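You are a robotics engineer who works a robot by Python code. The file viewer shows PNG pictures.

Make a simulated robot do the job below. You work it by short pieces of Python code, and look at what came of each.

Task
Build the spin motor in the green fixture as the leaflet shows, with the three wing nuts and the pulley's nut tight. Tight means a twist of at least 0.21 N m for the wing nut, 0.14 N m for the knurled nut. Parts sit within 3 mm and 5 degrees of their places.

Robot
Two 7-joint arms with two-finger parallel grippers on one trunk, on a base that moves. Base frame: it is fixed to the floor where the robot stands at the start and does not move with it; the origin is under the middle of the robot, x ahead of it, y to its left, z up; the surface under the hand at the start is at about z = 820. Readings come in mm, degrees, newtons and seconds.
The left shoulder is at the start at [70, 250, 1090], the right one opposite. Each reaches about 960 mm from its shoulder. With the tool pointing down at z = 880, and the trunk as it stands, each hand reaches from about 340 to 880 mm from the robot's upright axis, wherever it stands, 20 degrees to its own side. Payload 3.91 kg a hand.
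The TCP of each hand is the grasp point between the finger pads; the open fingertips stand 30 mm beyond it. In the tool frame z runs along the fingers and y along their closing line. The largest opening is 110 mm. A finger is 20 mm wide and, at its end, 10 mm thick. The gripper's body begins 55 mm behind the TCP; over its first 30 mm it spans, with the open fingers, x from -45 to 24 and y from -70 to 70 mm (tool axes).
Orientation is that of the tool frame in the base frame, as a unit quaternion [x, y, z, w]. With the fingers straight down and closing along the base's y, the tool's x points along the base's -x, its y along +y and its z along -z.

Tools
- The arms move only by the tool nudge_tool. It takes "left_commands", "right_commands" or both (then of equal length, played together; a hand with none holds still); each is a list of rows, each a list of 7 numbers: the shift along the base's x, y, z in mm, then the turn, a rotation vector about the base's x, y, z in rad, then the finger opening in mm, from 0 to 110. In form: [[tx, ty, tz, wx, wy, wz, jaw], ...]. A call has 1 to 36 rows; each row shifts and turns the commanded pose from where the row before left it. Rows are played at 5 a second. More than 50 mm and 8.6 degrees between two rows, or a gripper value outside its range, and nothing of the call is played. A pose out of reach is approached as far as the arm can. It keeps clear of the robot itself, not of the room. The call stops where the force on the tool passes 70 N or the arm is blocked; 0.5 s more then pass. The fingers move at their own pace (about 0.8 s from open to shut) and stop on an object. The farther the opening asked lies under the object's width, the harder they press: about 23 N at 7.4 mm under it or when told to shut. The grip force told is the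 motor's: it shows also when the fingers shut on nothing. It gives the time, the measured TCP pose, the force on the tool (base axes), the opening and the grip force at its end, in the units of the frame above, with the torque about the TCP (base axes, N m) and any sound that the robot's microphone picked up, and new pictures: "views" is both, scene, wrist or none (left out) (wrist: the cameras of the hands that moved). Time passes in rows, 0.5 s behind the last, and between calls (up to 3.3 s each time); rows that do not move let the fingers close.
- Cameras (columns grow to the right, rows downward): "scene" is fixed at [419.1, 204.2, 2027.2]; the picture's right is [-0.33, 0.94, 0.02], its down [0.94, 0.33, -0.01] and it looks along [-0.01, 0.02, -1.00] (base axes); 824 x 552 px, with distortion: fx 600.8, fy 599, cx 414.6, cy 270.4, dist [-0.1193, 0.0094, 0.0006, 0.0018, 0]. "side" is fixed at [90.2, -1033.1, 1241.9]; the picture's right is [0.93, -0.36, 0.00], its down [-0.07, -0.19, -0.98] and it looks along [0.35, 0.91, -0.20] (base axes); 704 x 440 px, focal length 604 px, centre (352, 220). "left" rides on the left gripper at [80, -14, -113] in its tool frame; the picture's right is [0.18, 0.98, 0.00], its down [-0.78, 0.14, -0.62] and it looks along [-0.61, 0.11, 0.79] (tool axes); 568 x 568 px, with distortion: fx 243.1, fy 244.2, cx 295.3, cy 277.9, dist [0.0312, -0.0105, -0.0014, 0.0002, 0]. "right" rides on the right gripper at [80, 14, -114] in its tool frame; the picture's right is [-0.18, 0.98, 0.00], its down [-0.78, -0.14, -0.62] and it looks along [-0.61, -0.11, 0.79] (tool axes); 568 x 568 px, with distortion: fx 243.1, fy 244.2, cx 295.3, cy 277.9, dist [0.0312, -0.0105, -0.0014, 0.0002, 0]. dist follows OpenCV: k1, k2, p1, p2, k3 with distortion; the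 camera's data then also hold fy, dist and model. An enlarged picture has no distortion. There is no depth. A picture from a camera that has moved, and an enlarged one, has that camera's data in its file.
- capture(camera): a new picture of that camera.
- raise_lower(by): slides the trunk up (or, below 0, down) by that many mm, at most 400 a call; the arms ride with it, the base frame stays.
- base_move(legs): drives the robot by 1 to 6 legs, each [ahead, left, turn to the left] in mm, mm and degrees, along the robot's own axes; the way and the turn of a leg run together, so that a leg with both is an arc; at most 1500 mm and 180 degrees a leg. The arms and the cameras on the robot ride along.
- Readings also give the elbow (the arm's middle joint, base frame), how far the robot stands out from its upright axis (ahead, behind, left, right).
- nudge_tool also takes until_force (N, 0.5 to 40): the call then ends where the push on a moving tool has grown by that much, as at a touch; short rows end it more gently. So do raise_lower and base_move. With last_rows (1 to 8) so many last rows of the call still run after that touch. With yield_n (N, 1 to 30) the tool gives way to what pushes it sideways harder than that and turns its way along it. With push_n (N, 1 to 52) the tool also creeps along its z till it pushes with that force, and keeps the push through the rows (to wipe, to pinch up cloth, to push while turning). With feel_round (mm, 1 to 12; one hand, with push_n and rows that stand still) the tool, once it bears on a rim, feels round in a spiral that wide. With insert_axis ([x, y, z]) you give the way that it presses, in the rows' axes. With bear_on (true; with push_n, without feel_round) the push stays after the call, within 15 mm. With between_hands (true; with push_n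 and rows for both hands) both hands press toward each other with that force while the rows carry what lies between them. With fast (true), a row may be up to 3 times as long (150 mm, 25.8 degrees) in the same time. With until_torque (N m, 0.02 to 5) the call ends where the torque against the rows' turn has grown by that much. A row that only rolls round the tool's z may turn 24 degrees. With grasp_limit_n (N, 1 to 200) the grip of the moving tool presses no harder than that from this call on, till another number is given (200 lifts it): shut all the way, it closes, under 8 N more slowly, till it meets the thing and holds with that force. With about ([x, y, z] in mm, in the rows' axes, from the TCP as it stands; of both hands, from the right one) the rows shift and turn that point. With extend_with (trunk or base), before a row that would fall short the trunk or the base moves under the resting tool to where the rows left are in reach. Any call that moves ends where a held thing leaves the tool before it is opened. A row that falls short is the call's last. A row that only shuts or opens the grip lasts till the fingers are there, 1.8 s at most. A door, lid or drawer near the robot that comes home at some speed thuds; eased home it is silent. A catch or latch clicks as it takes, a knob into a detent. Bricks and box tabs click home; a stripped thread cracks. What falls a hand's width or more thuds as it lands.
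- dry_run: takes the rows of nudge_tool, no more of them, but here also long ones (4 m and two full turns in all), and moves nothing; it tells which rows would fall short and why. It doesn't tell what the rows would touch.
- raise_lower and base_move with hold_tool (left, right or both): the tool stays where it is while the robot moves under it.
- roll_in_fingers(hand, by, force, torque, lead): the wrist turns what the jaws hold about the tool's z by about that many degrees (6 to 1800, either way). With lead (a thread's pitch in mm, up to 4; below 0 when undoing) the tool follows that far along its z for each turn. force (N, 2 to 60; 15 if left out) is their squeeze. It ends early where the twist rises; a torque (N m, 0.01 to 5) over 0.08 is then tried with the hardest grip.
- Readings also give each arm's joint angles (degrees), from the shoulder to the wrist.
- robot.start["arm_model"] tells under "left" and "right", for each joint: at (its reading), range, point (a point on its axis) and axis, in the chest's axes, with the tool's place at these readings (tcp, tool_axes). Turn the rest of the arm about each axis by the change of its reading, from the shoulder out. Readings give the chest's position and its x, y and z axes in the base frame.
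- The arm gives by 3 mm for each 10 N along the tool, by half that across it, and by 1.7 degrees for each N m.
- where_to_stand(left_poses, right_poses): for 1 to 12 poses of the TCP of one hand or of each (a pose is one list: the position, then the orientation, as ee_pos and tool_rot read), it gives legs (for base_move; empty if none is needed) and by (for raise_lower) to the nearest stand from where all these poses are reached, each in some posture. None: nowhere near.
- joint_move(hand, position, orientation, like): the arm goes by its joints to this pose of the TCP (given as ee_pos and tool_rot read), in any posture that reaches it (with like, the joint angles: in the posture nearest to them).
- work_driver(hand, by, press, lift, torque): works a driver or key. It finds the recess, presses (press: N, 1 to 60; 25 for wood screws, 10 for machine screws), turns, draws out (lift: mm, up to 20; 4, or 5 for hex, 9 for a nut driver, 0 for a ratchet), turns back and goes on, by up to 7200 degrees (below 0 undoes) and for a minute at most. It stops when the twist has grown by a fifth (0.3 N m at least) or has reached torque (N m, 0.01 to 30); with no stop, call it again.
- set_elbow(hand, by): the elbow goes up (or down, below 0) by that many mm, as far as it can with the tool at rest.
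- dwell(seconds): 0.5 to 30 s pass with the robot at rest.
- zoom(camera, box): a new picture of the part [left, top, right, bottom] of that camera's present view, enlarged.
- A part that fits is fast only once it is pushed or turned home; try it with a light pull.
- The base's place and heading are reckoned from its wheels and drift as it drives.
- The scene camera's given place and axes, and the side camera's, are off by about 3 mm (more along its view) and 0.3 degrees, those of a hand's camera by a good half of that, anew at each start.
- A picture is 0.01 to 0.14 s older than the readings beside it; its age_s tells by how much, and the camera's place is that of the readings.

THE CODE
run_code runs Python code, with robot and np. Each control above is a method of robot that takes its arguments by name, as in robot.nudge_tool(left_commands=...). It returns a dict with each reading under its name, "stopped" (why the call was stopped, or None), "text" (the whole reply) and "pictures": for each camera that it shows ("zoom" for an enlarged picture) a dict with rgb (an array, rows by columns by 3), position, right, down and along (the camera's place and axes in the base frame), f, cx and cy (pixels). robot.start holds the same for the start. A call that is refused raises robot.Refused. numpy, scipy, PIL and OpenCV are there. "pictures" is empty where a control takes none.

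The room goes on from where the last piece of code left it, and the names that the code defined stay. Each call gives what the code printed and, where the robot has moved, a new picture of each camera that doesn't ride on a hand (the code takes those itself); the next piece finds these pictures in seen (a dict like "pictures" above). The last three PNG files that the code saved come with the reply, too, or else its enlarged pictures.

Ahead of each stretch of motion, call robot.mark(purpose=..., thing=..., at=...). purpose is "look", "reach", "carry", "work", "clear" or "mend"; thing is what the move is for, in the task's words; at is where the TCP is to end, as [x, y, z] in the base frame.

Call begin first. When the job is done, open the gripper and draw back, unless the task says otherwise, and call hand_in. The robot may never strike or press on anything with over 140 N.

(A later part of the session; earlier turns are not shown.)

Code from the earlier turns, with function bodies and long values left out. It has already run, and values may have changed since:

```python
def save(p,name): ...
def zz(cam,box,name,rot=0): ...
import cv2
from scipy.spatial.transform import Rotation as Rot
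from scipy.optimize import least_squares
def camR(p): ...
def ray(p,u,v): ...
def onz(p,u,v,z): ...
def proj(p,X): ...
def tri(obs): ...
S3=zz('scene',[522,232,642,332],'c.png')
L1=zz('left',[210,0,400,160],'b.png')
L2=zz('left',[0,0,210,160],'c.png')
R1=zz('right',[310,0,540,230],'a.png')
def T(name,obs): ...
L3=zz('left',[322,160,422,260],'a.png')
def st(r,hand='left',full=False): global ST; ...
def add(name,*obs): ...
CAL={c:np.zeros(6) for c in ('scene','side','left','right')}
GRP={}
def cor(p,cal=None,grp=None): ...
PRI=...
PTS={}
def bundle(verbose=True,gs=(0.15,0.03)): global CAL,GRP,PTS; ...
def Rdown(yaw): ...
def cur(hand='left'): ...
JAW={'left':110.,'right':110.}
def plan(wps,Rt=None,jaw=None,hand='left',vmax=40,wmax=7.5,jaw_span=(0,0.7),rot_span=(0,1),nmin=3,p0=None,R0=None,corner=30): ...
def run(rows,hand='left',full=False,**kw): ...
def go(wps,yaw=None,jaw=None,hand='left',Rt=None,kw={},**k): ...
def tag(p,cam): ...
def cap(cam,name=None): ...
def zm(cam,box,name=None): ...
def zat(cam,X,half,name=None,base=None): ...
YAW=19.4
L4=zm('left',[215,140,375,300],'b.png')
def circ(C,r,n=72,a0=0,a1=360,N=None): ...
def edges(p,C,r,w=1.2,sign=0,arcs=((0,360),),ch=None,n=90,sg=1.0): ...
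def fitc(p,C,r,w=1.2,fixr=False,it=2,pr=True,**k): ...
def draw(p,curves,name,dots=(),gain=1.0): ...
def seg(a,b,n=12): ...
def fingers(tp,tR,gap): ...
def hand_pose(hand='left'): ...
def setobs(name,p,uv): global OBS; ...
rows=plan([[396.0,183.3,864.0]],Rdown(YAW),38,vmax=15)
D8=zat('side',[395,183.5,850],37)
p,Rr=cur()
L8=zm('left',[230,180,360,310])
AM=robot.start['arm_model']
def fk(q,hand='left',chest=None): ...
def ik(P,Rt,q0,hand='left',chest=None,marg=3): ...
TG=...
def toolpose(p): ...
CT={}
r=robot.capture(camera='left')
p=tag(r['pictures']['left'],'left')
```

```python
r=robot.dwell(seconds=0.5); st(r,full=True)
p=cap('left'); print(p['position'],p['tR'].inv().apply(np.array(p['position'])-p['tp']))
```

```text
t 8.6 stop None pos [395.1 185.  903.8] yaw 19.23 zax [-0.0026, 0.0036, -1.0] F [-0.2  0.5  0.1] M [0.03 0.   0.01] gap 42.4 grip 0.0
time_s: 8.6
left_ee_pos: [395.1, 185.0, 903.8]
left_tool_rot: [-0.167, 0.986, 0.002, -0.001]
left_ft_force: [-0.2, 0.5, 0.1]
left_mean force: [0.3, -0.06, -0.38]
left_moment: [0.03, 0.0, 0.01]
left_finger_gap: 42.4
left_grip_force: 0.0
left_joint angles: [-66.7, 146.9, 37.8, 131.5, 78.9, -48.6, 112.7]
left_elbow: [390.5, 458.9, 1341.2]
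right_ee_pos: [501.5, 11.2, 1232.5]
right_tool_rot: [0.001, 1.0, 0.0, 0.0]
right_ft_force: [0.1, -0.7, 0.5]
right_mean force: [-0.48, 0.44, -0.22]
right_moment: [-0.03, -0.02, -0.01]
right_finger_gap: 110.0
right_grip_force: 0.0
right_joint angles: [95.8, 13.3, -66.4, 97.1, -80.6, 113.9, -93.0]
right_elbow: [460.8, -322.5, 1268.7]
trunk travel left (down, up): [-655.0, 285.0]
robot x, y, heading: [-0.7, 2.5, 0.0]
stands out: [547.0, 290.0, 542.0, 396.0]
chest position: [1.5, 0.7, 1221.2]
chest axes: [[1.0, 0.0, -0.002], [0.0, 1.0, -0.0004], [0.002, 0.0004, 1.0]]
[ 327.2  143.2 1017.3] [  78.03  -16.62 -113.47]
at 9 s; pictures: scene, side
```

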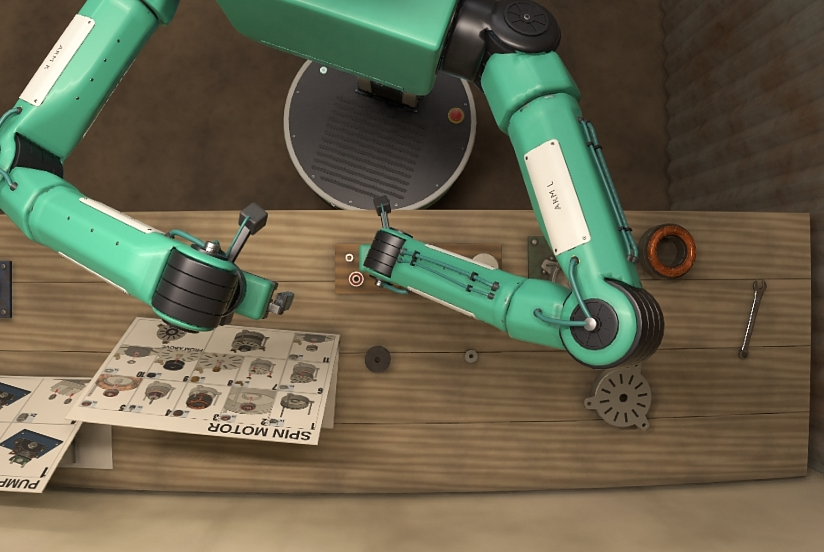

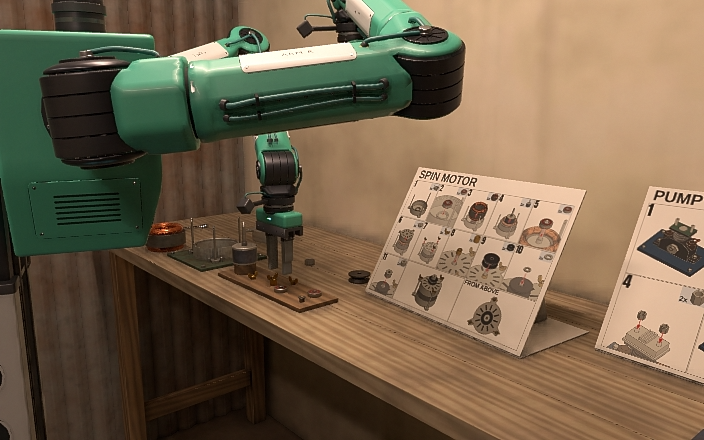

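```python
q=cor(L4); MP0={'left':L4['tR'].inv().apply(q['position']-L4['tp']),'right':np.array([80,14.5,-113.])}
MR0={'left':Rot.from_matrix(L4['tR'].inv().as_matrix()@camR(q).T),'right':Rot.from_matrix(CT['right'][1].T)}
MG={'left':Rot.from_matrix(CT['left'][1].T),'right':Rot.from_matrix(CT['right'][1].T)}   # mount as given
MG['left']=Rot.concatenate([MG['left']]+[Rot.from_matrix(pp['tR'].inv().as_matrix()@camR(pp).T) for pp in (L4,L8)]).mean()
MPG={'left':np.array([80,-14,-113.]),'right':np.array([80,14,-114.])}
print(MP0)
for p in (L1,L2,L3): p['tp']=np.array(robot.start['left_ee_pos']); p['tR']=Rot.from_quat(robot.start['left_tool_rot'])
R1['tp']=np.array(robot.start['right_ee_pos']); R1['tR']=Rot.from_quat(robot.start['right_tool_rot'])
def prior_pose(p):
    c=p['cam']
    if 'pp' not in p:
        Rg=Rot.from_matrix(camR(p).T)*MG[c].inv(); R=Rot.concatenate([Rg,p['tR']]).mean()
        p['pp']=((p['tp']+np.array(p['position'])-R.apply(MPG[c]))/2,R)
    return p['pp']
def tool(p,grp=None):
    grp=GRP if grp is None else grp
    t,R=prior_pose(p); g=grp.get(p['grp'],np.zeros(6))
    return t+g[:3],Rot.from_rotvec(np.radians(g[3:]))*R
def cor(p,cal=None,grp=None):
    cal=CAL if cal is None else cal; c=p['cam']; d=cal[c]
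    if c in ('left','right'):
        t,Rt=tool(p,grp); pos=t+Rt.apply(MP0[c]+MR0[c].apply(d[:3])); R=(Rt*MR0[c]*Rot.from_rotvec(np.radians(d[3:]))).as_matrix().T
    else:
        R=camR(p); pos=np.array(p['position'],float)+R.T@d[:3]; R=(R.T@Rot.from_rotvec(np.radians(d[3:])).as_matrix()).T
    q=dict(p); q.update(position=pos,right=R[0],down=R[1],along=R[2]); return q
CAL['left']=np.zeros(6); CAL['right']=np.zeros(6); GRP={}
PRI['left']=[.25,.35,1.0,.1,.1,.1]
setobs('bearA',L8,fitc(L8,PTS['bearA'],12.3,w=3,ch=[-1,1,1],sign=1,it=3)[2])
add('wn1',(L8,349,401))
bundle(gs=(0.7,0.08))
t,Rr=tool(L8); print('tool',t,'bearing in tool',Rr.inv().apply(PTS['bearA']-t))
t,Rr=tool(L4); print('tool L4',t)
t,Rr=tool(L8); draw(D8,fingers(t,Rr,42.4),'a.png',gain=1.6); draw(L8,fingers(t,Rr,42.4),'b.png',gain=1.6)
t,Rr=tool(L3); draw(L3,fingers(t,Rr,110),'c.png',gain=1.6)
```

```text
{'left': array([  79.06,  -14.8 , -111.07]), 'right': array([  80. ,   14.5, -113. ])}
fit [396.82 182.1  838.14] r 12.22 mad 0.00 n 90 uv [277.93 166.75]
rms px 0.44291907777533746
scene [-0.59  0.7  -1.9   0.05  0.45  0.27] sd [1.6  1.55 1.67 0.08 0.08 0.06]
side [ 1.33 -0.69  4.5   0.06 -0.06  0.06] sd [1.47 1.42 2.39 0.06 0.06 0.07]
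left [ 0.05 -0.14 -0.04  0.02  0.03  0.03] sd [0.25 0.35 0.85 0.08 0.07 0.07]
right [-0.26  1.26  0.28 -0.12 -0.06  0.07] sd [0.94 1.04 1.23 0.14 0.12 0.12]
L0 [ 0.02 -0.05 -0.06  0.01 -0.04 -0.02]
L6.5 [-0.3  -0.26 -0.09 -0.01  0.03  0.  ]
L8.1 [-0.33  0.45 -0.17  0.    0.01  0.01]
R0 [ 0.31 -0.14  0.21 -0.   -0.02 -0.02]
b1 [267.06 441.52 831.37] [0.85 0.75 1.02]
b2 [208.64 607.47 831.32] [0.96 0.94 1.04]
b3 [422.9  496.42 831.42] [0.86 0.75 1.03]
b4 [364.81 662.23 831.42] [0.96 0.95 1.05]
bearA [396.03 182.49 838.42] [0.72 0.58 0.94]
bearB [454.43 128.06 838.52] [0.74 0.61 0.94]
c1 [402.86  64.53 828.67] [0.72 0.66 0.93]
c2 [496.14  97.11 828.74] [0.76 0.65 0.94]
c3 [292.33 379.27 828.68] [0.79 0.65 0.93]
c4 [385.9  412.04 828.7 ] [0.81 0.66 0.95]
cov [506.36 713.29 850.93] [1.05 1.06 1.21]
e1 [538.96 649.34 851.58] [1.01 0.93 1.15]
e2 [545.28 774.11 851.03] [1.11 1.17 1.24]
e3 [434.7  717.34 850.98] [1.   1.07 1.19]
kn [526.11 395.74 831.42] [0.85 0.71 1.04]
pul [592.61 220.38 837.66] [0.85 0.66 1.02]
s1 [302.55 481.44 920.44] [0.81 0.68 0.96]
s2 [261.44 598.04 920.41] [0.92 0.88 0.97]
s3 [383.91 575.46 920.41] [0.86 0.79 0.97]
seat [315.32 552.03 835.89] [0.91 0.85 2.12]
spacer [392.12 231.93 840.99] [0.74 0.6  0.97]
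tip [353.56 353.59 951.31] [0.73 0.59 0.9 ]
washer [418.92 101.46 840.02] [0.72 0.62 0.93]
wn1 [434.62 221.05 836.9 ] [0.74 0.59 0.93]
wn2 [398.02 264.79 836.92] [0.75 0.6  0.94]
wn3 [359.29 292.47 836.89] [0.75 0.61 0.94]
tool [396.13 184.54 903.86] bearing in tool [ 0.68 -2.16 65.43]
tool L4 [396.03 183.32 906.66]
at 9 s; pictures: a.png, b.png, c.png
```

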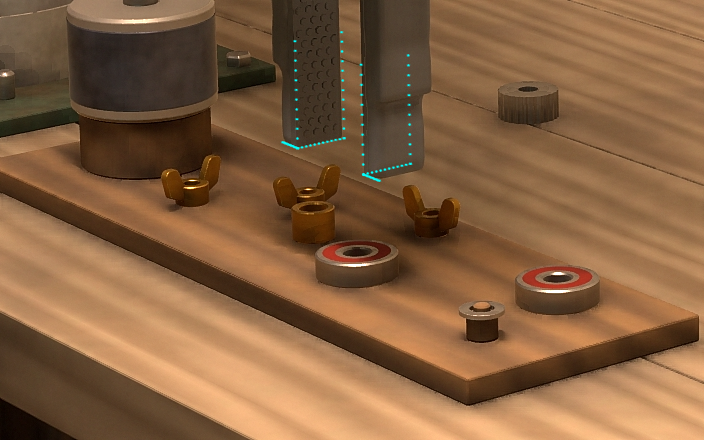

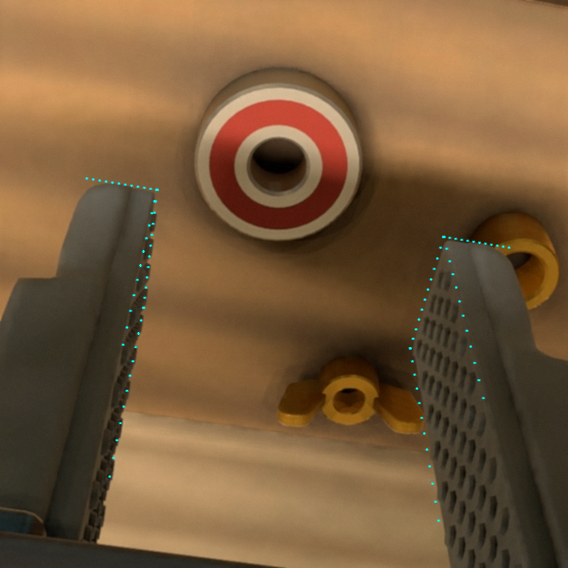

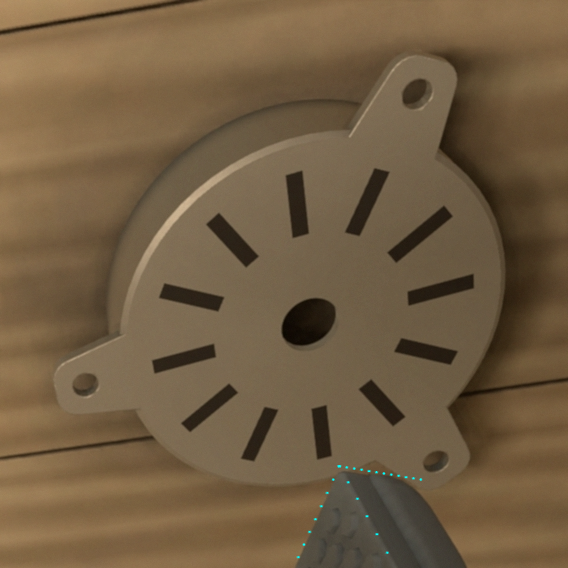

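```python
r=robot.raise_lower(by=-40); st(r)
def loc_bear(p,C,rr=12.33,w=2.5):
    """free-depth fit of a bearing's red ring, in the frame of the picture's present pose estimate"""
    C=np.array(C,float); q=cor(p)
    C,r_,uv=fitc(p,C,rr,w=w,ch=[-1,1,1],sign=1,it=3,pr=False)
    o=q['position']; C2=o+(C-o)*rr/r_
    return C,C2,uv,r_
L9=zm('left',[230,200,360,330]); t,Rr=tool(L9)
C,C2,uv,r_=loc_bear(L9,PTS['bearA']); print(C,C2,r_,'in tool',Rr.inv().apply(C-t),Rr.inv().apply(C2-t))
draw(L9,fingers(t,Rr,42.4),'a.png',gain=1.6)
D9=zat('side',[395,183.5,850],37);draw(D9,fingers(t,Rr,42.4),'b.png',gain=1.6)
```

```text
t 9.8 stop None pos [394.4 183.7 865. ] yaw 19.23 zax [-0.0026, 0.0036, -1.0] F [ 0.2 -0.4  0.8] M [0.01 0.01 0.02] gap 42.4 grip 0.0
[395.47 181.96 838.42] [396.17 182.35 837.03] 12.207410328169388 in tool [ 0.17 -2.29 27.29] [-0.63 -2.16 28.68]
at 10 s; pictures: scene, side, a.png, b.png
```

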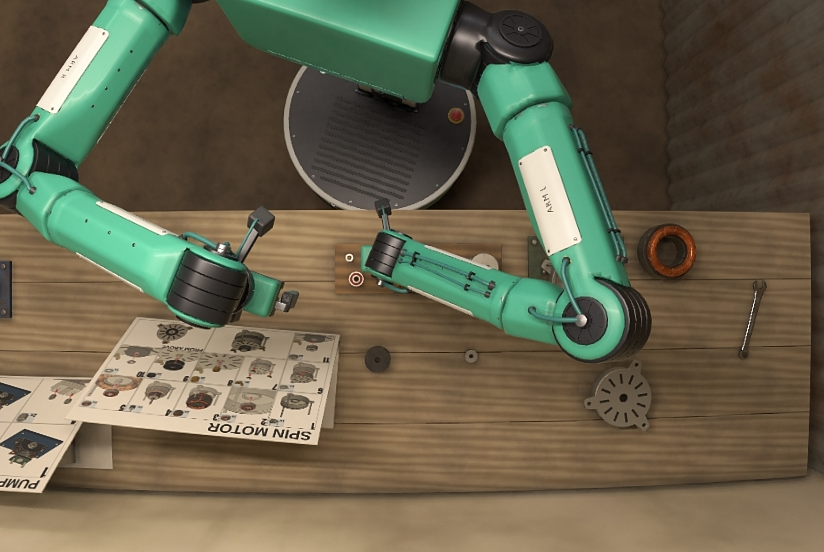

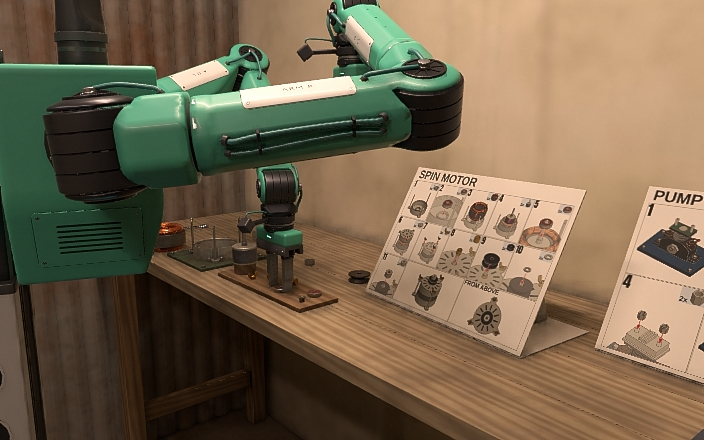

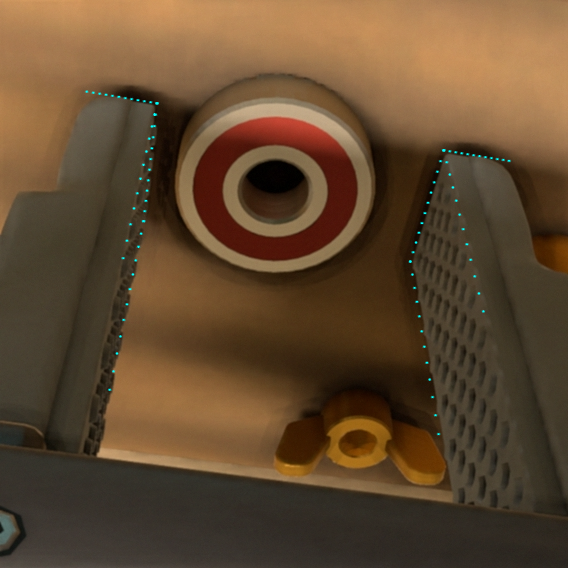

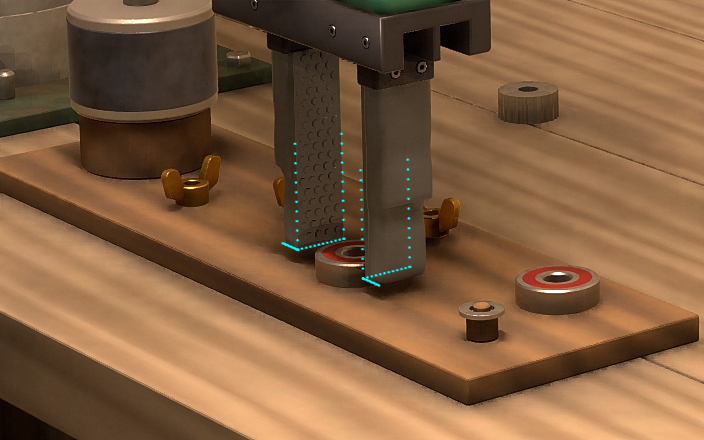

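```python
print(ST['chest position'],t)
def drawz(p,curves,name,X,half=70,k=5,gain=1.8):
    q=cor(p); u,v=proj(q,X); u0=int(u-half*1.4); v0=int(v-half); u0=max(u0,0); v0=max(v0,0)
    im=np.clip(p['rgb'][v0:v0+2*half,u0:u0+int(2.8*half)].astype(float)*gain,0,255).astype(np.uint8); im=cv2.resize(im,None,fx=k,fy=k,interpolation=cv2.INTER_CUBIC)
    for c in curves:
        for a,b in np.atleast_2d(proj(q,c)):
            cv2.circle(im,(int(((a-u0+.5)*k-.5)*16),int(((b-v0+.5)*k-.5)*16)),16,(0,255,255),-1,cv2.LINE_AA,4)
    save(im,name); return u0,v0
drawz(D9,fingers(t,Rr,42.4)+[circ(PTS['bearA'],14.4,36)],'a.png',PTS['bearA'],half=60,k=5)
t8,R8=tool(L8); drawz(D8,fingers(t8,R8,42.4),'b.png',t8-[0,0,28],half=60,k=5)
```

```text
[2.7, -0.3, 1182.1] [394.94 184.08 865.73]
at 10 s; pictures: a.png, b.png
```

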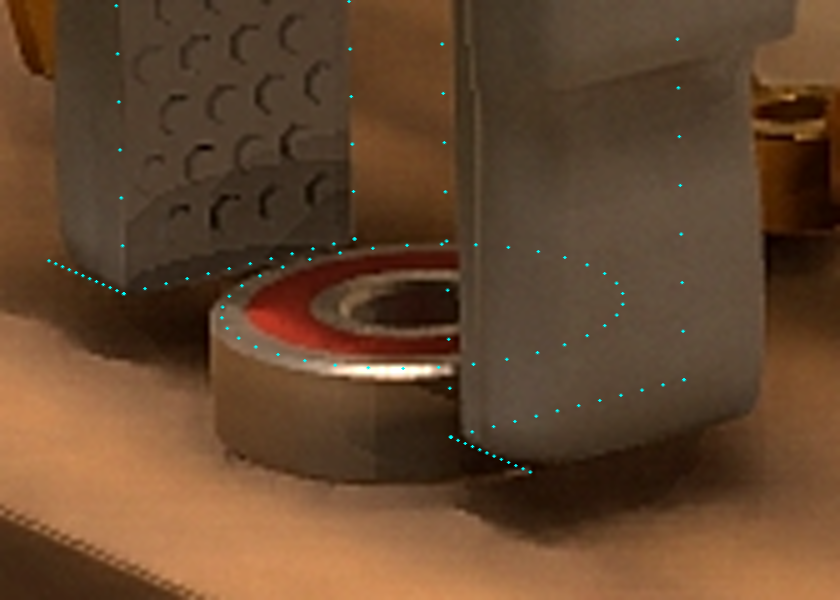

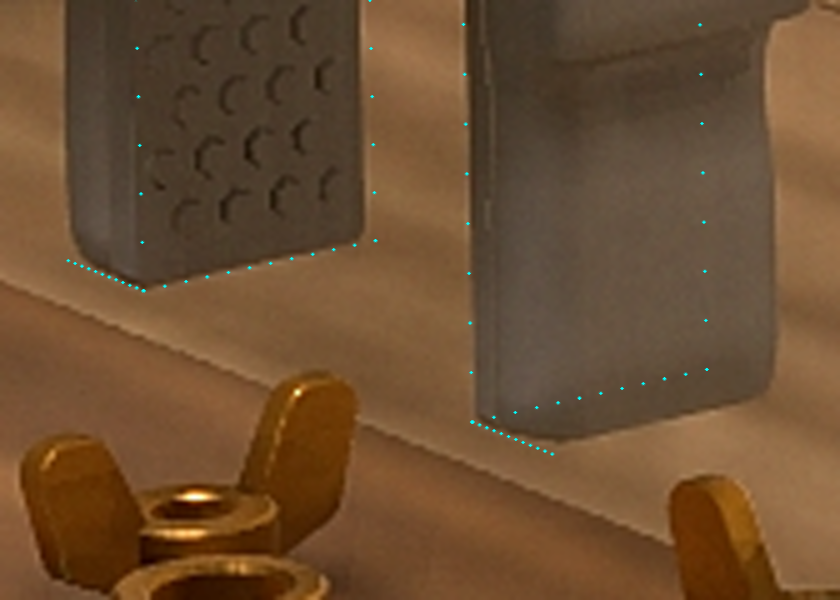

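```python
try:
    r=robot.raise_lower(by=-2.2); st(r)
except robot.Refused as e: print(e)
def still(j,n=1): return [[0,0,0,0,0,0,float(j)]]*n
r=run(still(20,1))
L10=zm('left',[230,200,360,330]); t,Rr=tool(L10)
C,C2,uv,r_=loc_bear(L10,t+Rr.apply([0,0,26])); print(C,C2,r_,'in tool',Rr.inv().apply(C-t),Rr.inv().apply(C2-t))
draw(L10,fingers(t,Rr,ST['left_finger_gap']),'a.png',gain=1.6)
D10=zat('side',[395,183.5,850],37);drawz(D10,fingers(t,Rr,ST['left_finger_gap'])+[circ(PTS['bearA'],14.4,36)],'b.png',PTS['bearA'],half=60,k=5)
```

```text
t 10.4 stop None pos [394.7 185.2 860.8] yaw 19.23 zax [-0.0026, 0.0036, -1.0] F [ 0.6  0.  -1.1] M [-0.01  0.01 -0.01] gap 42.4 grip 0.1
t 11.0 stop None pos [394.6 185.2 860.6] yaw 19.23 zax [-0.0023, 0.0016, -1.0] F [-0.1  0.2  1. ] M [ 0.01 -0.03 -0.03] gap 29.2 grip 21.1
  | left joints allow a turn about the tool's z of: [280.0, -60.0]
[396.13 185.58 835.99] [395.74 185.35 836.75] 12.398531249437015 in tool [-1.06  0.38 26.  ] [-0.62  0.3  25.24]
at 11 s; pictures: scene, side, a.png, b.png
```

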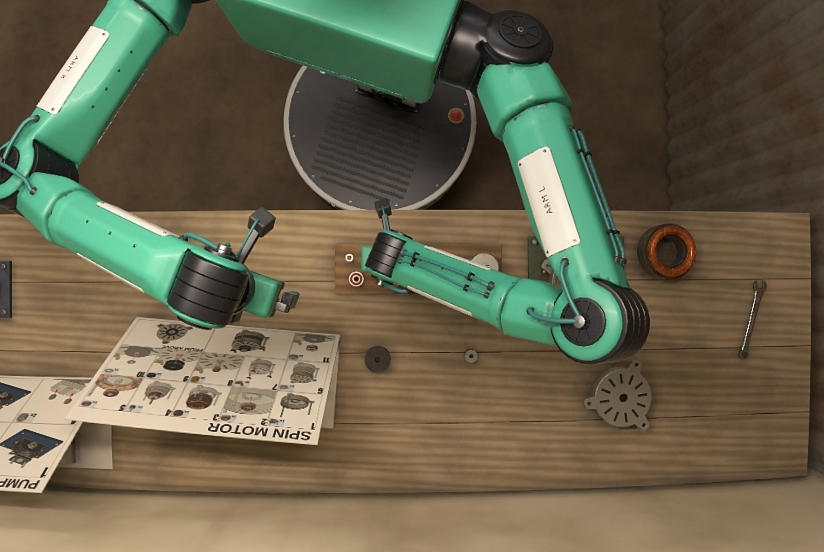

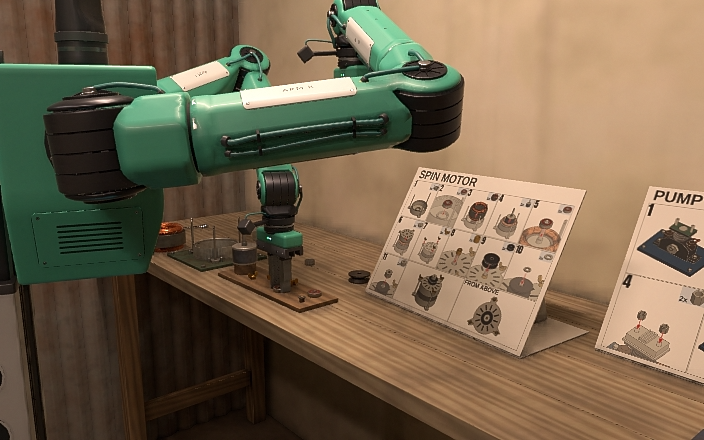

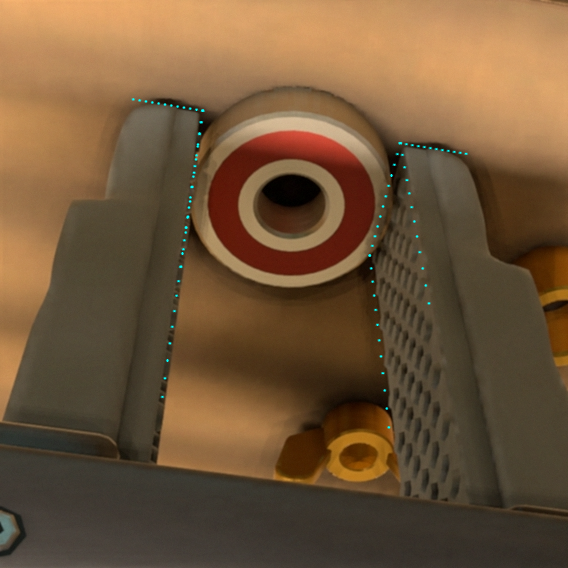

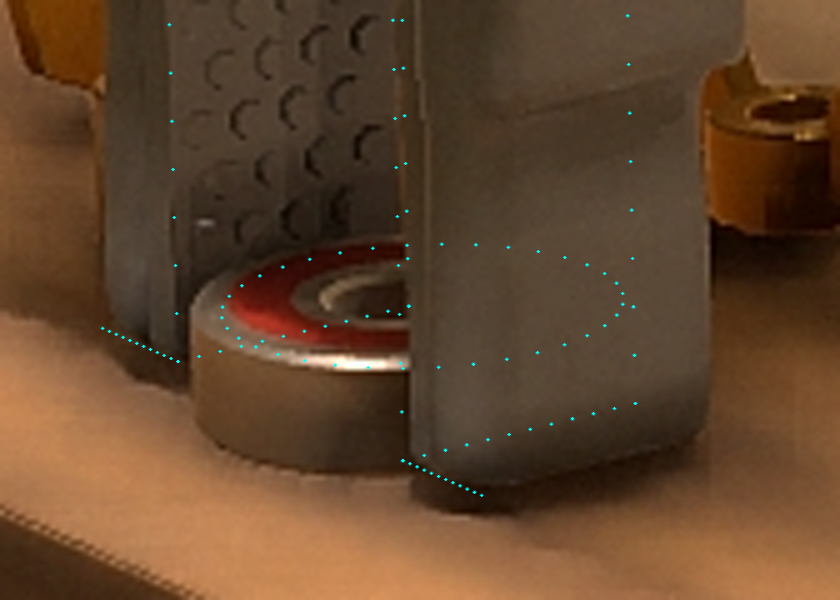

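```python
CMD={'left':[np.array([395.3,184.8,863.2]),Rot.from_quat(ST['left_tool_rot'])],'right':list(cur('right'))}
def mv(wps,yaw=None,jaw=None,hand='left',Rt=None,kw={},check=True,full=False,**k):
    if yaw is not None: Rt=Rdown(yaw)
    rows=plan(wps,Rt,jaw,hand,p0=CMD[hand][0],R0=CMD[hand][1],**k)
    if check:
        d=robot.dry_run(**{hand+'_commands':rows})['text']
        if 'every row is in reach' not in d: print('NOT RUN:',d); return None
    r=run(rows,hand,full,**kw)
    if r['stopped'] is None and 'out of reach' not in r['text']:
        CMD[hand]=[np.array(wps[-1],float),CMD[hand][1] if Rt is None else Rt]
    else: CMD[hand]=list(cur(hand)); print('  CMD reset to reading')
    print('  joints',r[hand+'_joint angles'],'cmd',CMD[hand][0])
    return r
robot.mark(purpose='carry',thing='first bearing into the lower shell',at=[315,552,866])
r=mv([[394,190,1020],[315,552,1020],[315,552,895]],YAW,corner=70)
B2=cap('left','a.png')
L11=zm('left',[230,175,360,305],'b.png')
D11=zat('side',[315,552,880],37,'c.png')
```

```text
t 15.4 stop None pos [314.5 554.  893.3] yaw 19.23 zax [-0.0003, 0.002, -1.0] F [-0.4 -0.2  0. ] M [-0.01  0.01  0.03] gap 29.2 grip 20.8
  | left joints allow a turn about the tool's z of: [200.0, -150.0]
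  joints [-46.2, 60.9, 45.4, 123.7, 71.0, -97.1, 30.7] cmd [315. 552. 895.]
at 15 s; pictures: scene, side, a.png, b.png, c.png
```

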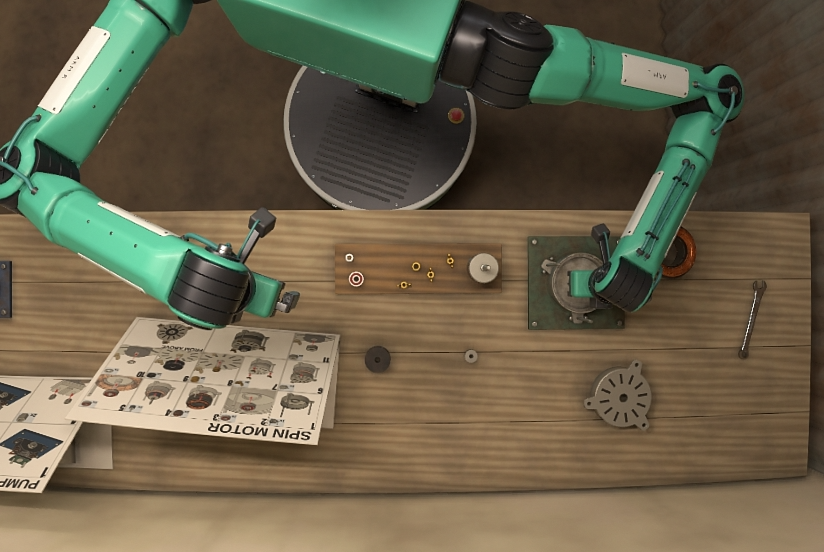

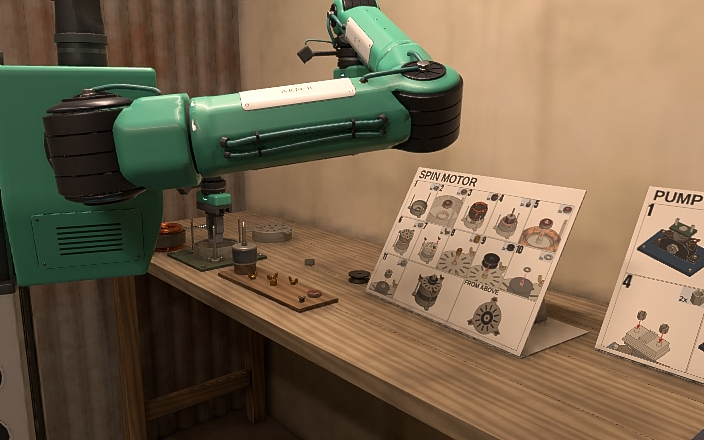

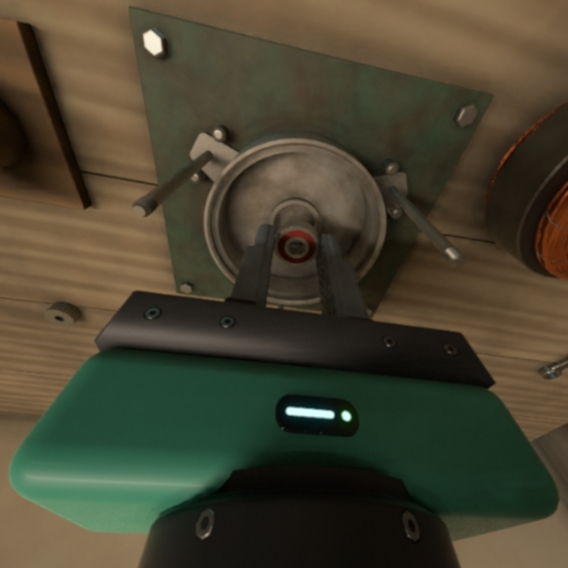

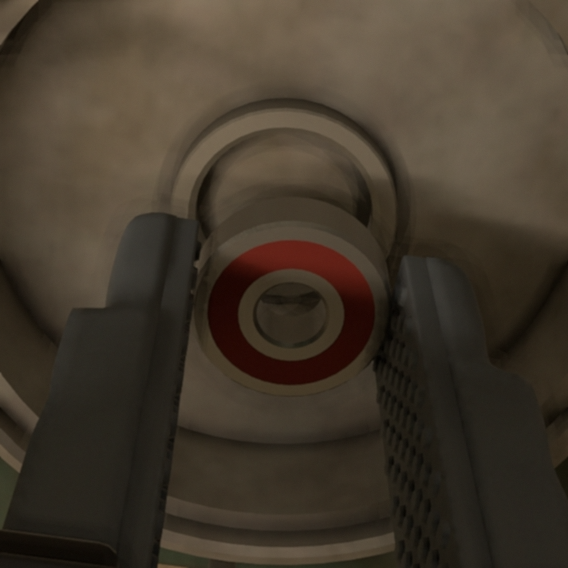

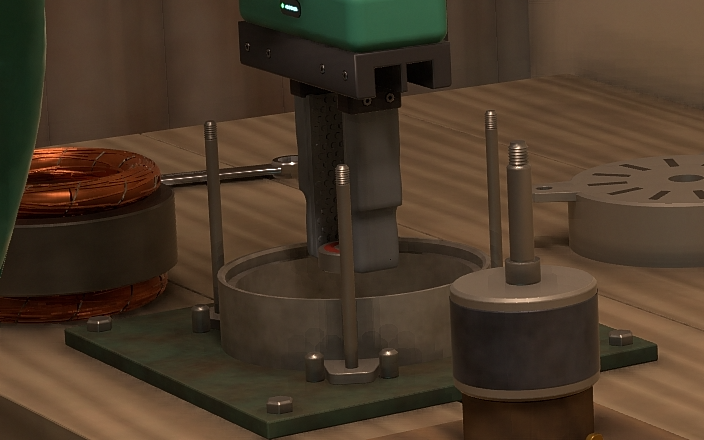

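```python
L12=zm('left',[195,120,395,320]); L13=zm('left',[110,10,290,230]); L14=zm('left',[360,80,560,280])
for p in (L12,L13,L14): print({k:np.round(proj(cor(p),PTS[k]),1).tolist() for k in ('b1','b2','s1','s2')})
draw(L12,[circ(PTS['seat'],14.7),circ(PTS['seat'],18.8)],'a.png',gain=1.6)
save(np.clip(L13['rgb']*1.4,0,255),'b.png');save(np.clip(L14['rgb']*1.4,0,255),'c.png')
```

```text
{'b1': [-113.0, -206.4], 'b2': [766.1, -7.2], 's1': [-152.5, 253.8], 's2': [745.6, 394.8]}
{'b1': [162.8, 83.9], 'b2': [984.0, 270.0], 's1': [126.0, 513.7], 's2': [964.8, 645.4]}
{'b1': [-588.9, -102.3], 'b2': [305.7, 100.3], 's1': [-629.1, 365.9], 's2': [284.8, 509.4]}
at 15 s; pictures: a.png, b.png, c.png
```

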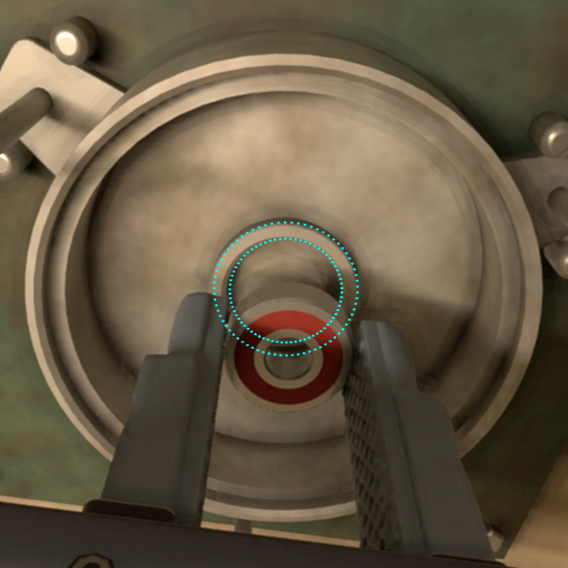

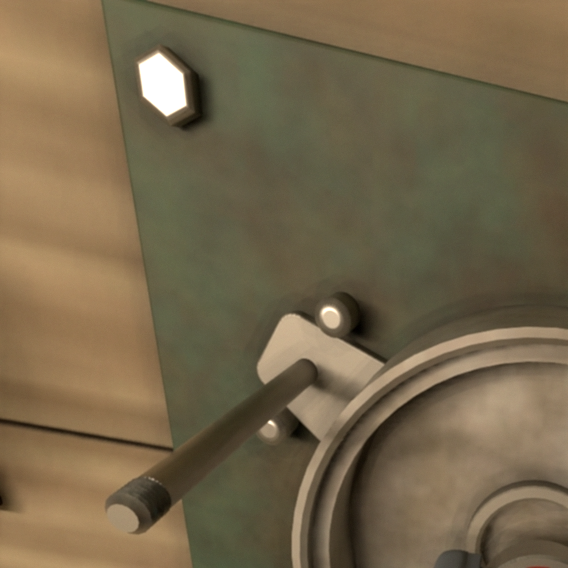

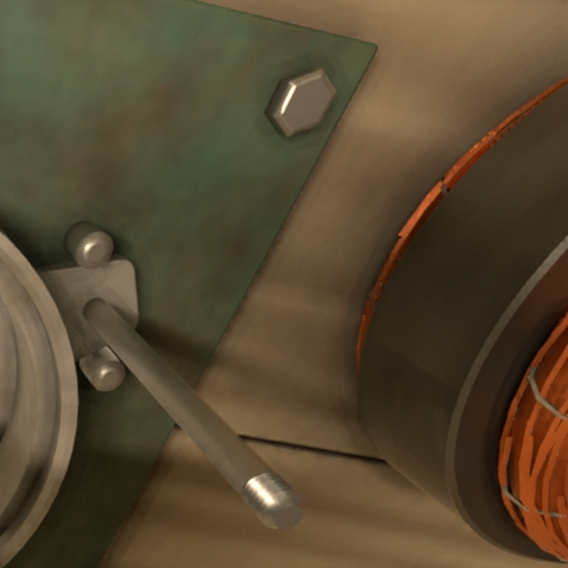

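```python
add('b1',(L13,162,85));add('s1',(L13,122.5,518));add('b2',(L14,306,102));add('s2',(L14,288,516))
add('s1',(D11,342.5,166));add('s2',(D11,210,122));add('s3',(D11,490.5,111.5));add('tip',(D11,518,143))
bundle(False,gs=(0.7,0.08))
ctr=(PTS['s1']+PTS['s2']+PTS['s3'])/3; print('stud centre',ctr,[np.linalg.norm(PTS[k]-ctr).round(2) for k in('s1','s2','s3')],[np.degrees(np.arctan2(*(PTS[k]-ctr)[1::-1])).round(2) for k in('s1','s2','s3')])
for z in (858,860,862):
  for p in (S3,L1,L12):
    fitc(p,[ctr[0],ctr[1],z],58.8,w=1.5,sign=-1,it=3)
print('seat')
for z in (834,836,838):
  for p,arcs in ((S3,((0,360),)),(L1,((0,360),)),(L11,((115,285),))):
    fitc(p,[ctr[0],ctr[1],z],14.8,w=1.5,sign=1,it=3,arcs=arcs)
```

```text
rms px 0.4441420962862066
scene [-0.31  0.84 -1.94  0.05  0.43  0.28] sd [1.51 1.51 1.53 0.08 0.07 0.06]
side [ 1.1  -0.84  4.59  0.07 -0.05  0.08] sd [1.41 1.39 2.21 0.06 0.06 0.06]
left [ 0.04 -0.14  0.02  0.01  0.03  0.03] sd [0.25 0.35 0.84 0.07 0.07 0.06]
right [-0.22  1.32  0.2  -0.12 -0.06  0.08] sd [0.93 1.04 1.21 0.14 0.12 0.12]
L0 [ 0.07 -0.13  0.11  0.01 -0.04 -0.03]
L15.4 [-0.15 -0.09 -0.56 -0.   -0.    0.02]
L6.5 [-0.26 -0.23  0.13 -0.    0.03 -0.01]
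L8.1 [-0.25  0.52 -0.07  0.    0.01  0.01]
R0 [ 0.32 -0.13  0.23 -0.   -0.02 -0.03]
stud centre [316.12 551.7  920.72] [np.float64(71.57), np.float64(71.68), np.float64(71.9)] [np.float64(-100.78), np.float64(139.47), np.float64(19.27)]
fit [315.79 552.31 858.  ] r 59.71 mad 0.04 n 89 uv [406.23 278.63]
fit [315.88 551.88 858.  ] r 59.99 mad 0.04 n 73 uv [305.56 197.97]
fit [316.57 552.16 858.  ] r 59.96 mad 0.02 n 74 uv [283.44 339.75]
fit [315.97 551.72 860.  ] r 59.61 mad 0.04 n 89 uv [406.23 278.63]
fit [316.05 551.81 860.  ] r 59.69 mad 0.04 n 73 uv [305.56 197.97]
fit [315.59 551.6  860.  ] r 59.13 mad 0.02 n 74 uv [283.43 339.75]
fit [316.15 551.12 862.  ] r 59.51 mad 0.04 n 89 uv [406.23 278.63]
fit [316.22 551.75 862.  ] r 59.40 mad 0.04 n 73 uv [305.56 197.97]
fit [314.61 551.06 862.  ] r 58.31 mad 0.02 n 74 uv [283.43 339.76]
seat
fit [315.94 551.89 834.  ] r 15.70 mad 0.07 n 79 uv [385.22 277.79]
fit [315.75 551.91 834.  ] r 16.48 mad 0.02 n 90 uv [302.81 203.29]
fit [315.58 551.74 834.  ] r 14.94 mad 0.12 n 41 uv [284.18 210.98]
fit [316.11 551.31 836.  ] r 15.68 mad 0.07 n 79 uv [385.22 277.79]
fit [315.91 551.85 836.  ] r 16.40 mad 0.02 n 90 uv [302.81 203.29]
fit [314.75 551.28 836.  ] r 14.76 mad 0.12 n 41 uv [284.18 210.98]
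fit [316.29 550.73 838.  ] r 15.65 mad 0.07 n 79 uv [385.22 277.8 ]
fit [316.07 551.78 838.  ] r 16.32 mad 0.02 n 90 uv [302.81 203.29]
fit [313.92 550.8  838.  ] r 14.57 mad 0.12 n 41 uv [284.12 210.92]
at 15 s; pictures: none, as the robot has not moved
```

```python
t,Rr=tool(L11); print('tool',t,Rr.apply([0,0,1]).round(4).tolist())
C,C2,uv,r_=loc_bear(L11,t+Rr.apply([0,0,25.3])); print(C,C2,r_,'in tool',Rr.inv().apply(C-t),Rr.inv().apply(C2-t))
for z in (833,834,835): fitc(L11,[316,551.8,z],19.0,w=1.2,sign=-1,it=3,arcs=((125,275),)); fitc(S3,[316,551.8,z],19.0,w=1.2,sign=-1,it=3); fitc(L1,[316,551.8,z],19.0,w=1.2,sign=-1,it=3)
draw(L11,[circ([316,551.8,834],15.0),circ([316,551.8,834],19.0)],'a.png',gain=2.2)
drawz(D11,fingers(t,Rr,29.2)+[circ(C,14.5,36),circ([316,551.8,859.3],59.5)],'b.png',C,half=70,k=4)
```

```text
tool [315.1  552.38 892.61] [-0.0002, 0.0016, -1.0]
[315.86 553.02 867.31] [315.74 552.95 867.54] 12.350815601353387 in tool [-0.92  0.31 25.3 ] [-0.79  0.28 25.07]
fit [317.36 552.51 833.  ] r 19.61 mad 0.04 n 37 uv [283.01 218.67]
fit [315.74 552.81 833.  ] r 19.20 mad 0.08 n 90 uv [386.89 278.05]
fit [315.72 552.05 833.  ] r 19.14 mad 0.06 n 90 uv [303.02 203.49]
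fit [316.94 552.27 834.  ] r 19.49 mad 0.04 n 37 uv [282.98 218.68]
fit [315.83 552.52 834.  ] r 19.19 mad 0.08 n 90 uv [386.89 278.06]
fit [315.8  552.02 834.  ] r 19.10 mad 0.06 n 90 uv [303.02 203.49]
fit [316.51 552.03 835.  ] r 19.38 mad 0.04 n 37 uv [282.99 218.68]
fit [315.91 552.23 835.  ] r 19.17 mad 0.08 n 90 uv [386.89 278.05]
fit [315.88 551.98 835.  ] r 19.05 mad 0.06 n 90 uv [303.02 203.49]
at 15 s; pictures: a.png, b.png
```

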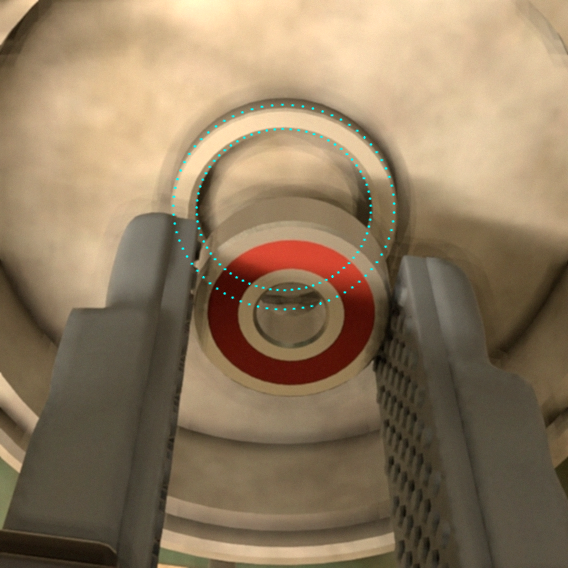

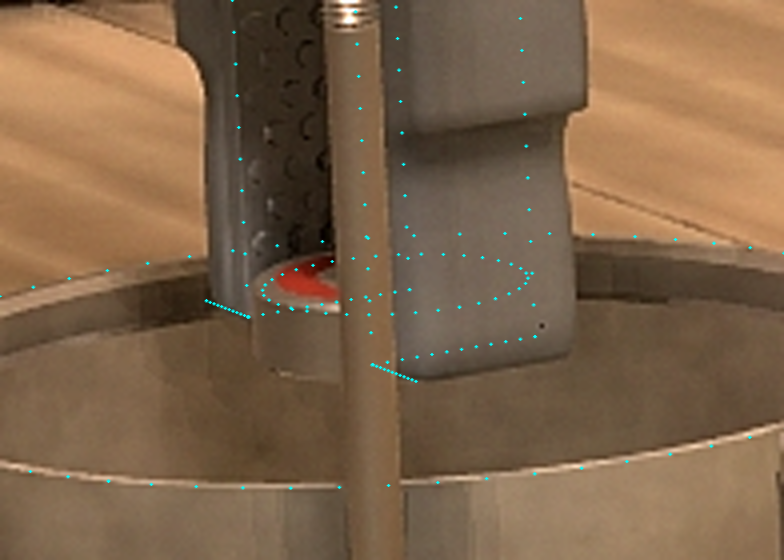

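```python
CTR=np.array([315.95,551.85])
CMD['left'][0]=t.copy()
tgt=t[:2]+CTR-np.array([315.8,552.98])
r=mv([[*tgt,880],[*tgt,874]],vmax=10)
def down(dist,step,f,hand='left',jaw=None,d=(0,0,-1),**kw):
    n=int(np.ceil(dist/step)); j=JAW[hand] if jaw is None else jaw
    rows=[[*(np.array(d,float)*dist/n),0,0,0,float(j)]]*n
    r=run(rows,hand,until_force=f,**kw)
    if r['stopped'] is None: CMD[hand][0]=CMD[hand][0]+np.array(d,float)*dist
    else:
        p=cur(hand)[0]; d=np.array(d,float); CMD[hand][0]=CMD[hand][0]+d*((p-CMD[hand][0])@d)
    return r
r=down(13,1.0,10)
L15=zm('left',[230,175,360,305],'a.png'); t,Rr=tool(L15); print(t)
C,C2,uv,r_=loc_bear(L15,t+Rr.apply([0,0,25.3])); print(C,C2,r_,'in tool',Rr.inv().apply(C-t),Rr.inv().apply(C2-t))
save(np.clip(L15['rgb']*2.2,0,255),'a.png')
```

```text
t 16.6 stop None pos [314.  550.2 875.2] yaw 19.23 zax [-0.0003, 0.002, -1.0] F [ 0.4 -0.4 -1.1] M [-0.03 -0.03  0.  ] gap 29.2 grip 20.6
  | left joints allow a turn about the tool's z of: [200.0, -150.0]
  joints [-46.2, 60.7, 42.7, 123.2, 69.4, -94.8, 30.7] cmd [315.25 551.25 874.  ]
t 19.5 stop stopped in row 12 (left hand): the force on the tool changed by as much as was asked; the commanded pose now lies on the row's line, as far along as the tool got pos [314.  551.1 867.4] yaw 19.23 zax [-0.0007, 0.0039, -1.0] F [0.7 1.4 1.1] M [ 0.   -0.02  0.02] gap 29.2 grip 20.8
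  | left joints allow a turn about the tool's z of: [200.0, -150.0]
  | stopped in row 12 (left hand): the force on the tool changed by as much as was asked; the commanded pose now lies on the row's line, as far along as the tool got
[314.69 550.69 867.48]
[315.45 551.35 842.18] [315.33 551.28 842.4 ] 12.350628215302528 in tool [-0.93  0.31 25.3 ] [-0.79  0.28 25.07]
at 19 s; pictures: scene, side, a.png
```

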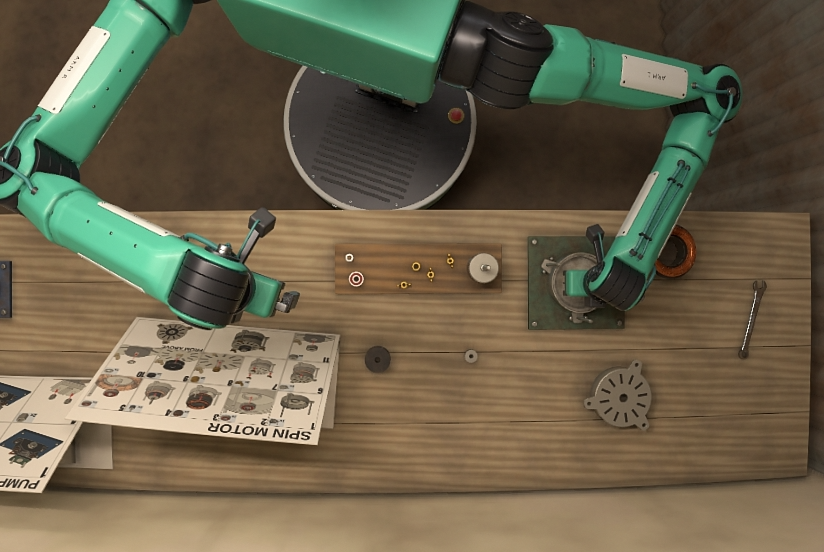

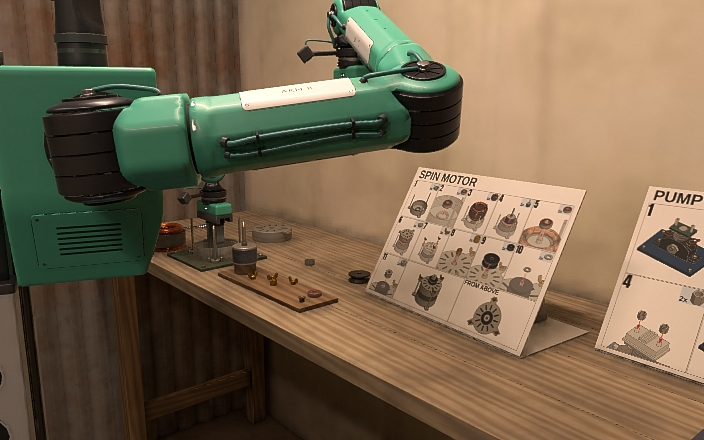

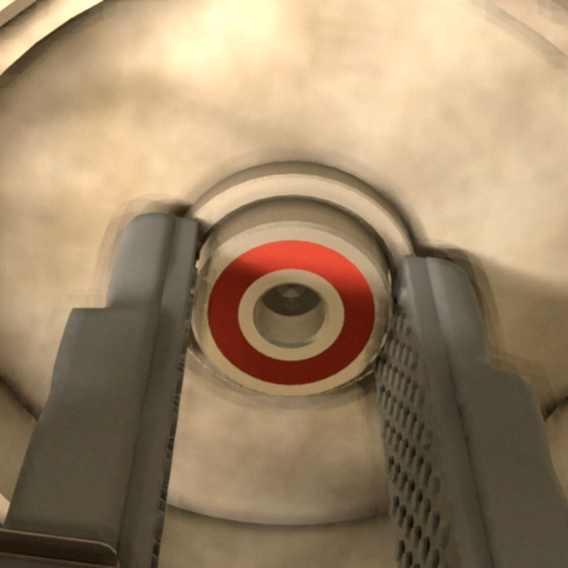

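```python
def loc_circle(p,C,r,w=2.0,**k):
    """shift this picture's hand pose so that the known circle fits"""
    for _ in range(2):
        q=cor(p); C1,r1,uv=fitc(p,C,r,w=w,it=3,pr=False,**k); o=q['position']; C2=o+(C1-o)*r/r1
        g=GRP.get(p['grp'],np.zeros(6)).copy(); g[:3]+=np.array(C)-C2; GRP[p['grp']]=g; w=1.0
    print('located; shift',g[:3],'tool',tool(p)[0])
    return tool(p)
C1,r1,_=fitc(L12,[*CTR,859.3],59.4,w=1.5,sign=-1,it=3); RIM=(C1,r1)
L16=zm('left',[180,125,410,355])
t,Rr=loc_circle(L16,*RIM,sign=-1,w=2.5)
C,C2,uv,r_=loc_bear(L15,t+Rr.apply([0,0,25.3])); print('bearing top',C2)
for z in (835,836,837,838): fitc(L15,[*CTR,z],19.0,w=1.0,sign=-1,it=3,arcs=((150,250),))
draw(L15,[circ([*CTR,836],15.0),circ([*CTR,836],19.0),circ([*CTR,830],19.0),circ([*CTR,830],52.0,200)]+fingers(t,Rr,29.2),'a.png',gain=2.2)
draw(L16,[circ(*RIM,200)],'b.png',gain=2)
```

```text
fit [315.93 551.8  859.3 ] r 59.42 mad 0.02 n 74 uv [283.43 339.75]
located; shift [0.49 0.35 1.04] tool [315.18 551.04 868.51]
bearing top [315.82 551.63 843.44]
fit [316.81 552.3  835.  ] r 19.70 mad 0.02 n 25 uv [291.09 293.99]
fit [316.29 552.   836.  ] r 19.53 mad 0.02 n 25 uv [291.1  293.83]
fit [315.78 551.72 837.  ] r 19.39 mad 0.02 n 25 uv [291.15 293.77]
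fit [315.31 551.43 838.  ] r 19.27 mad 0.01 n 25 uv [291.1  293.89]
at 19 s; pictures: a.png, b.png
```

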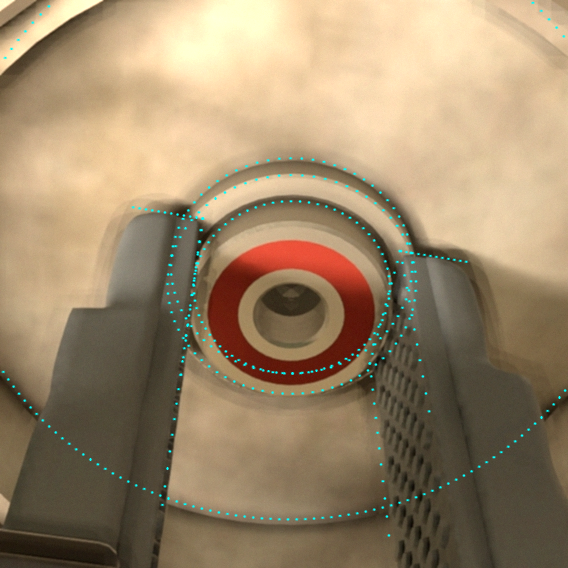

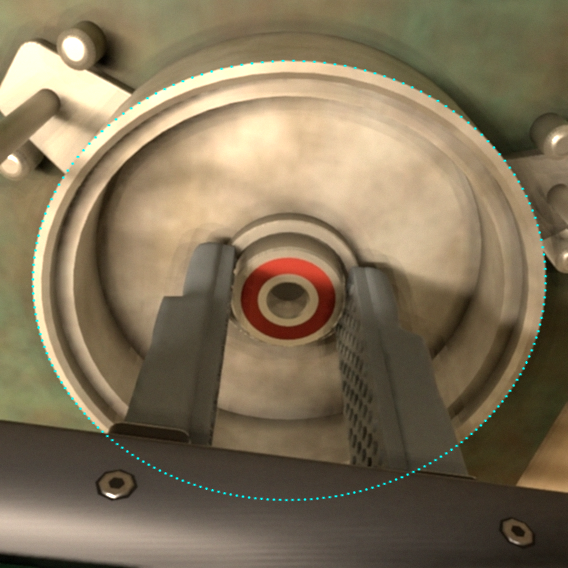

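```python
CMD['left'][0]=t.copy()
robot.mark(purpose='work',thing='press the first bearing home',at=[316,552,870])
dx,dy=CTR-t[:2]
rows=[[0,0,0,0,0,0,35],[0,0,2,0,0,0,35],[dx,dy,5.5,0,0,0,35],[0,0,0,0,0,0,12],[0,0,0,0,0,0,12]]
r=run(rows); CMD['left'][0]=CMD['left'][0]+[dx,dy,7.5]
r=down(22,1.5,35)
L17=zm('left',[180,125,410,355]); t,Rr=loc_circle(L17,*RIM,sign=-1,w=2.5)
L18=zm('left',[230,175,360,305]); save(np.clip(L18['rgb']*2.2,0,255),'a.png')
```

```text
t 21.3 stop None pos [314.4 551.7 874.4] yaw 19.23 zax [-0.0023, 0.0016, -1.0] F [ 0.1 -0.3  0.4] M [ 0.02  0.   -0.03] gap 12.0 grip 0.0
  | left joints allow a turn about the tool's z of: [200.0, -150.0]
t 24.6 stop stopped in row 14 (left hand): the force on the tool changed by as much as was asked; the commanded pose now lies on the row's line, as far along as the tool got pos [317.3 551.3 870.7] yaw 19.23 zax [-0.0003, 0.002, -1.0] F [0.3 0.9 5.2] M [ 0.01 -0.02  0.  ] gap 12.0 grip 0.0
  | left joints allow a turn about the tool's z of: [200.0, -150.0]
  | stopped in row 14 (left hand): the force on the tool changed by as much as was asked; the commanded pose now lies on the row's line, as far along as the tool got
located; shift [-0.57  1.13  0.2 ] tool [317.6  552.57 871.55]
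at 25 s; pictures: scene, side, a.png
```

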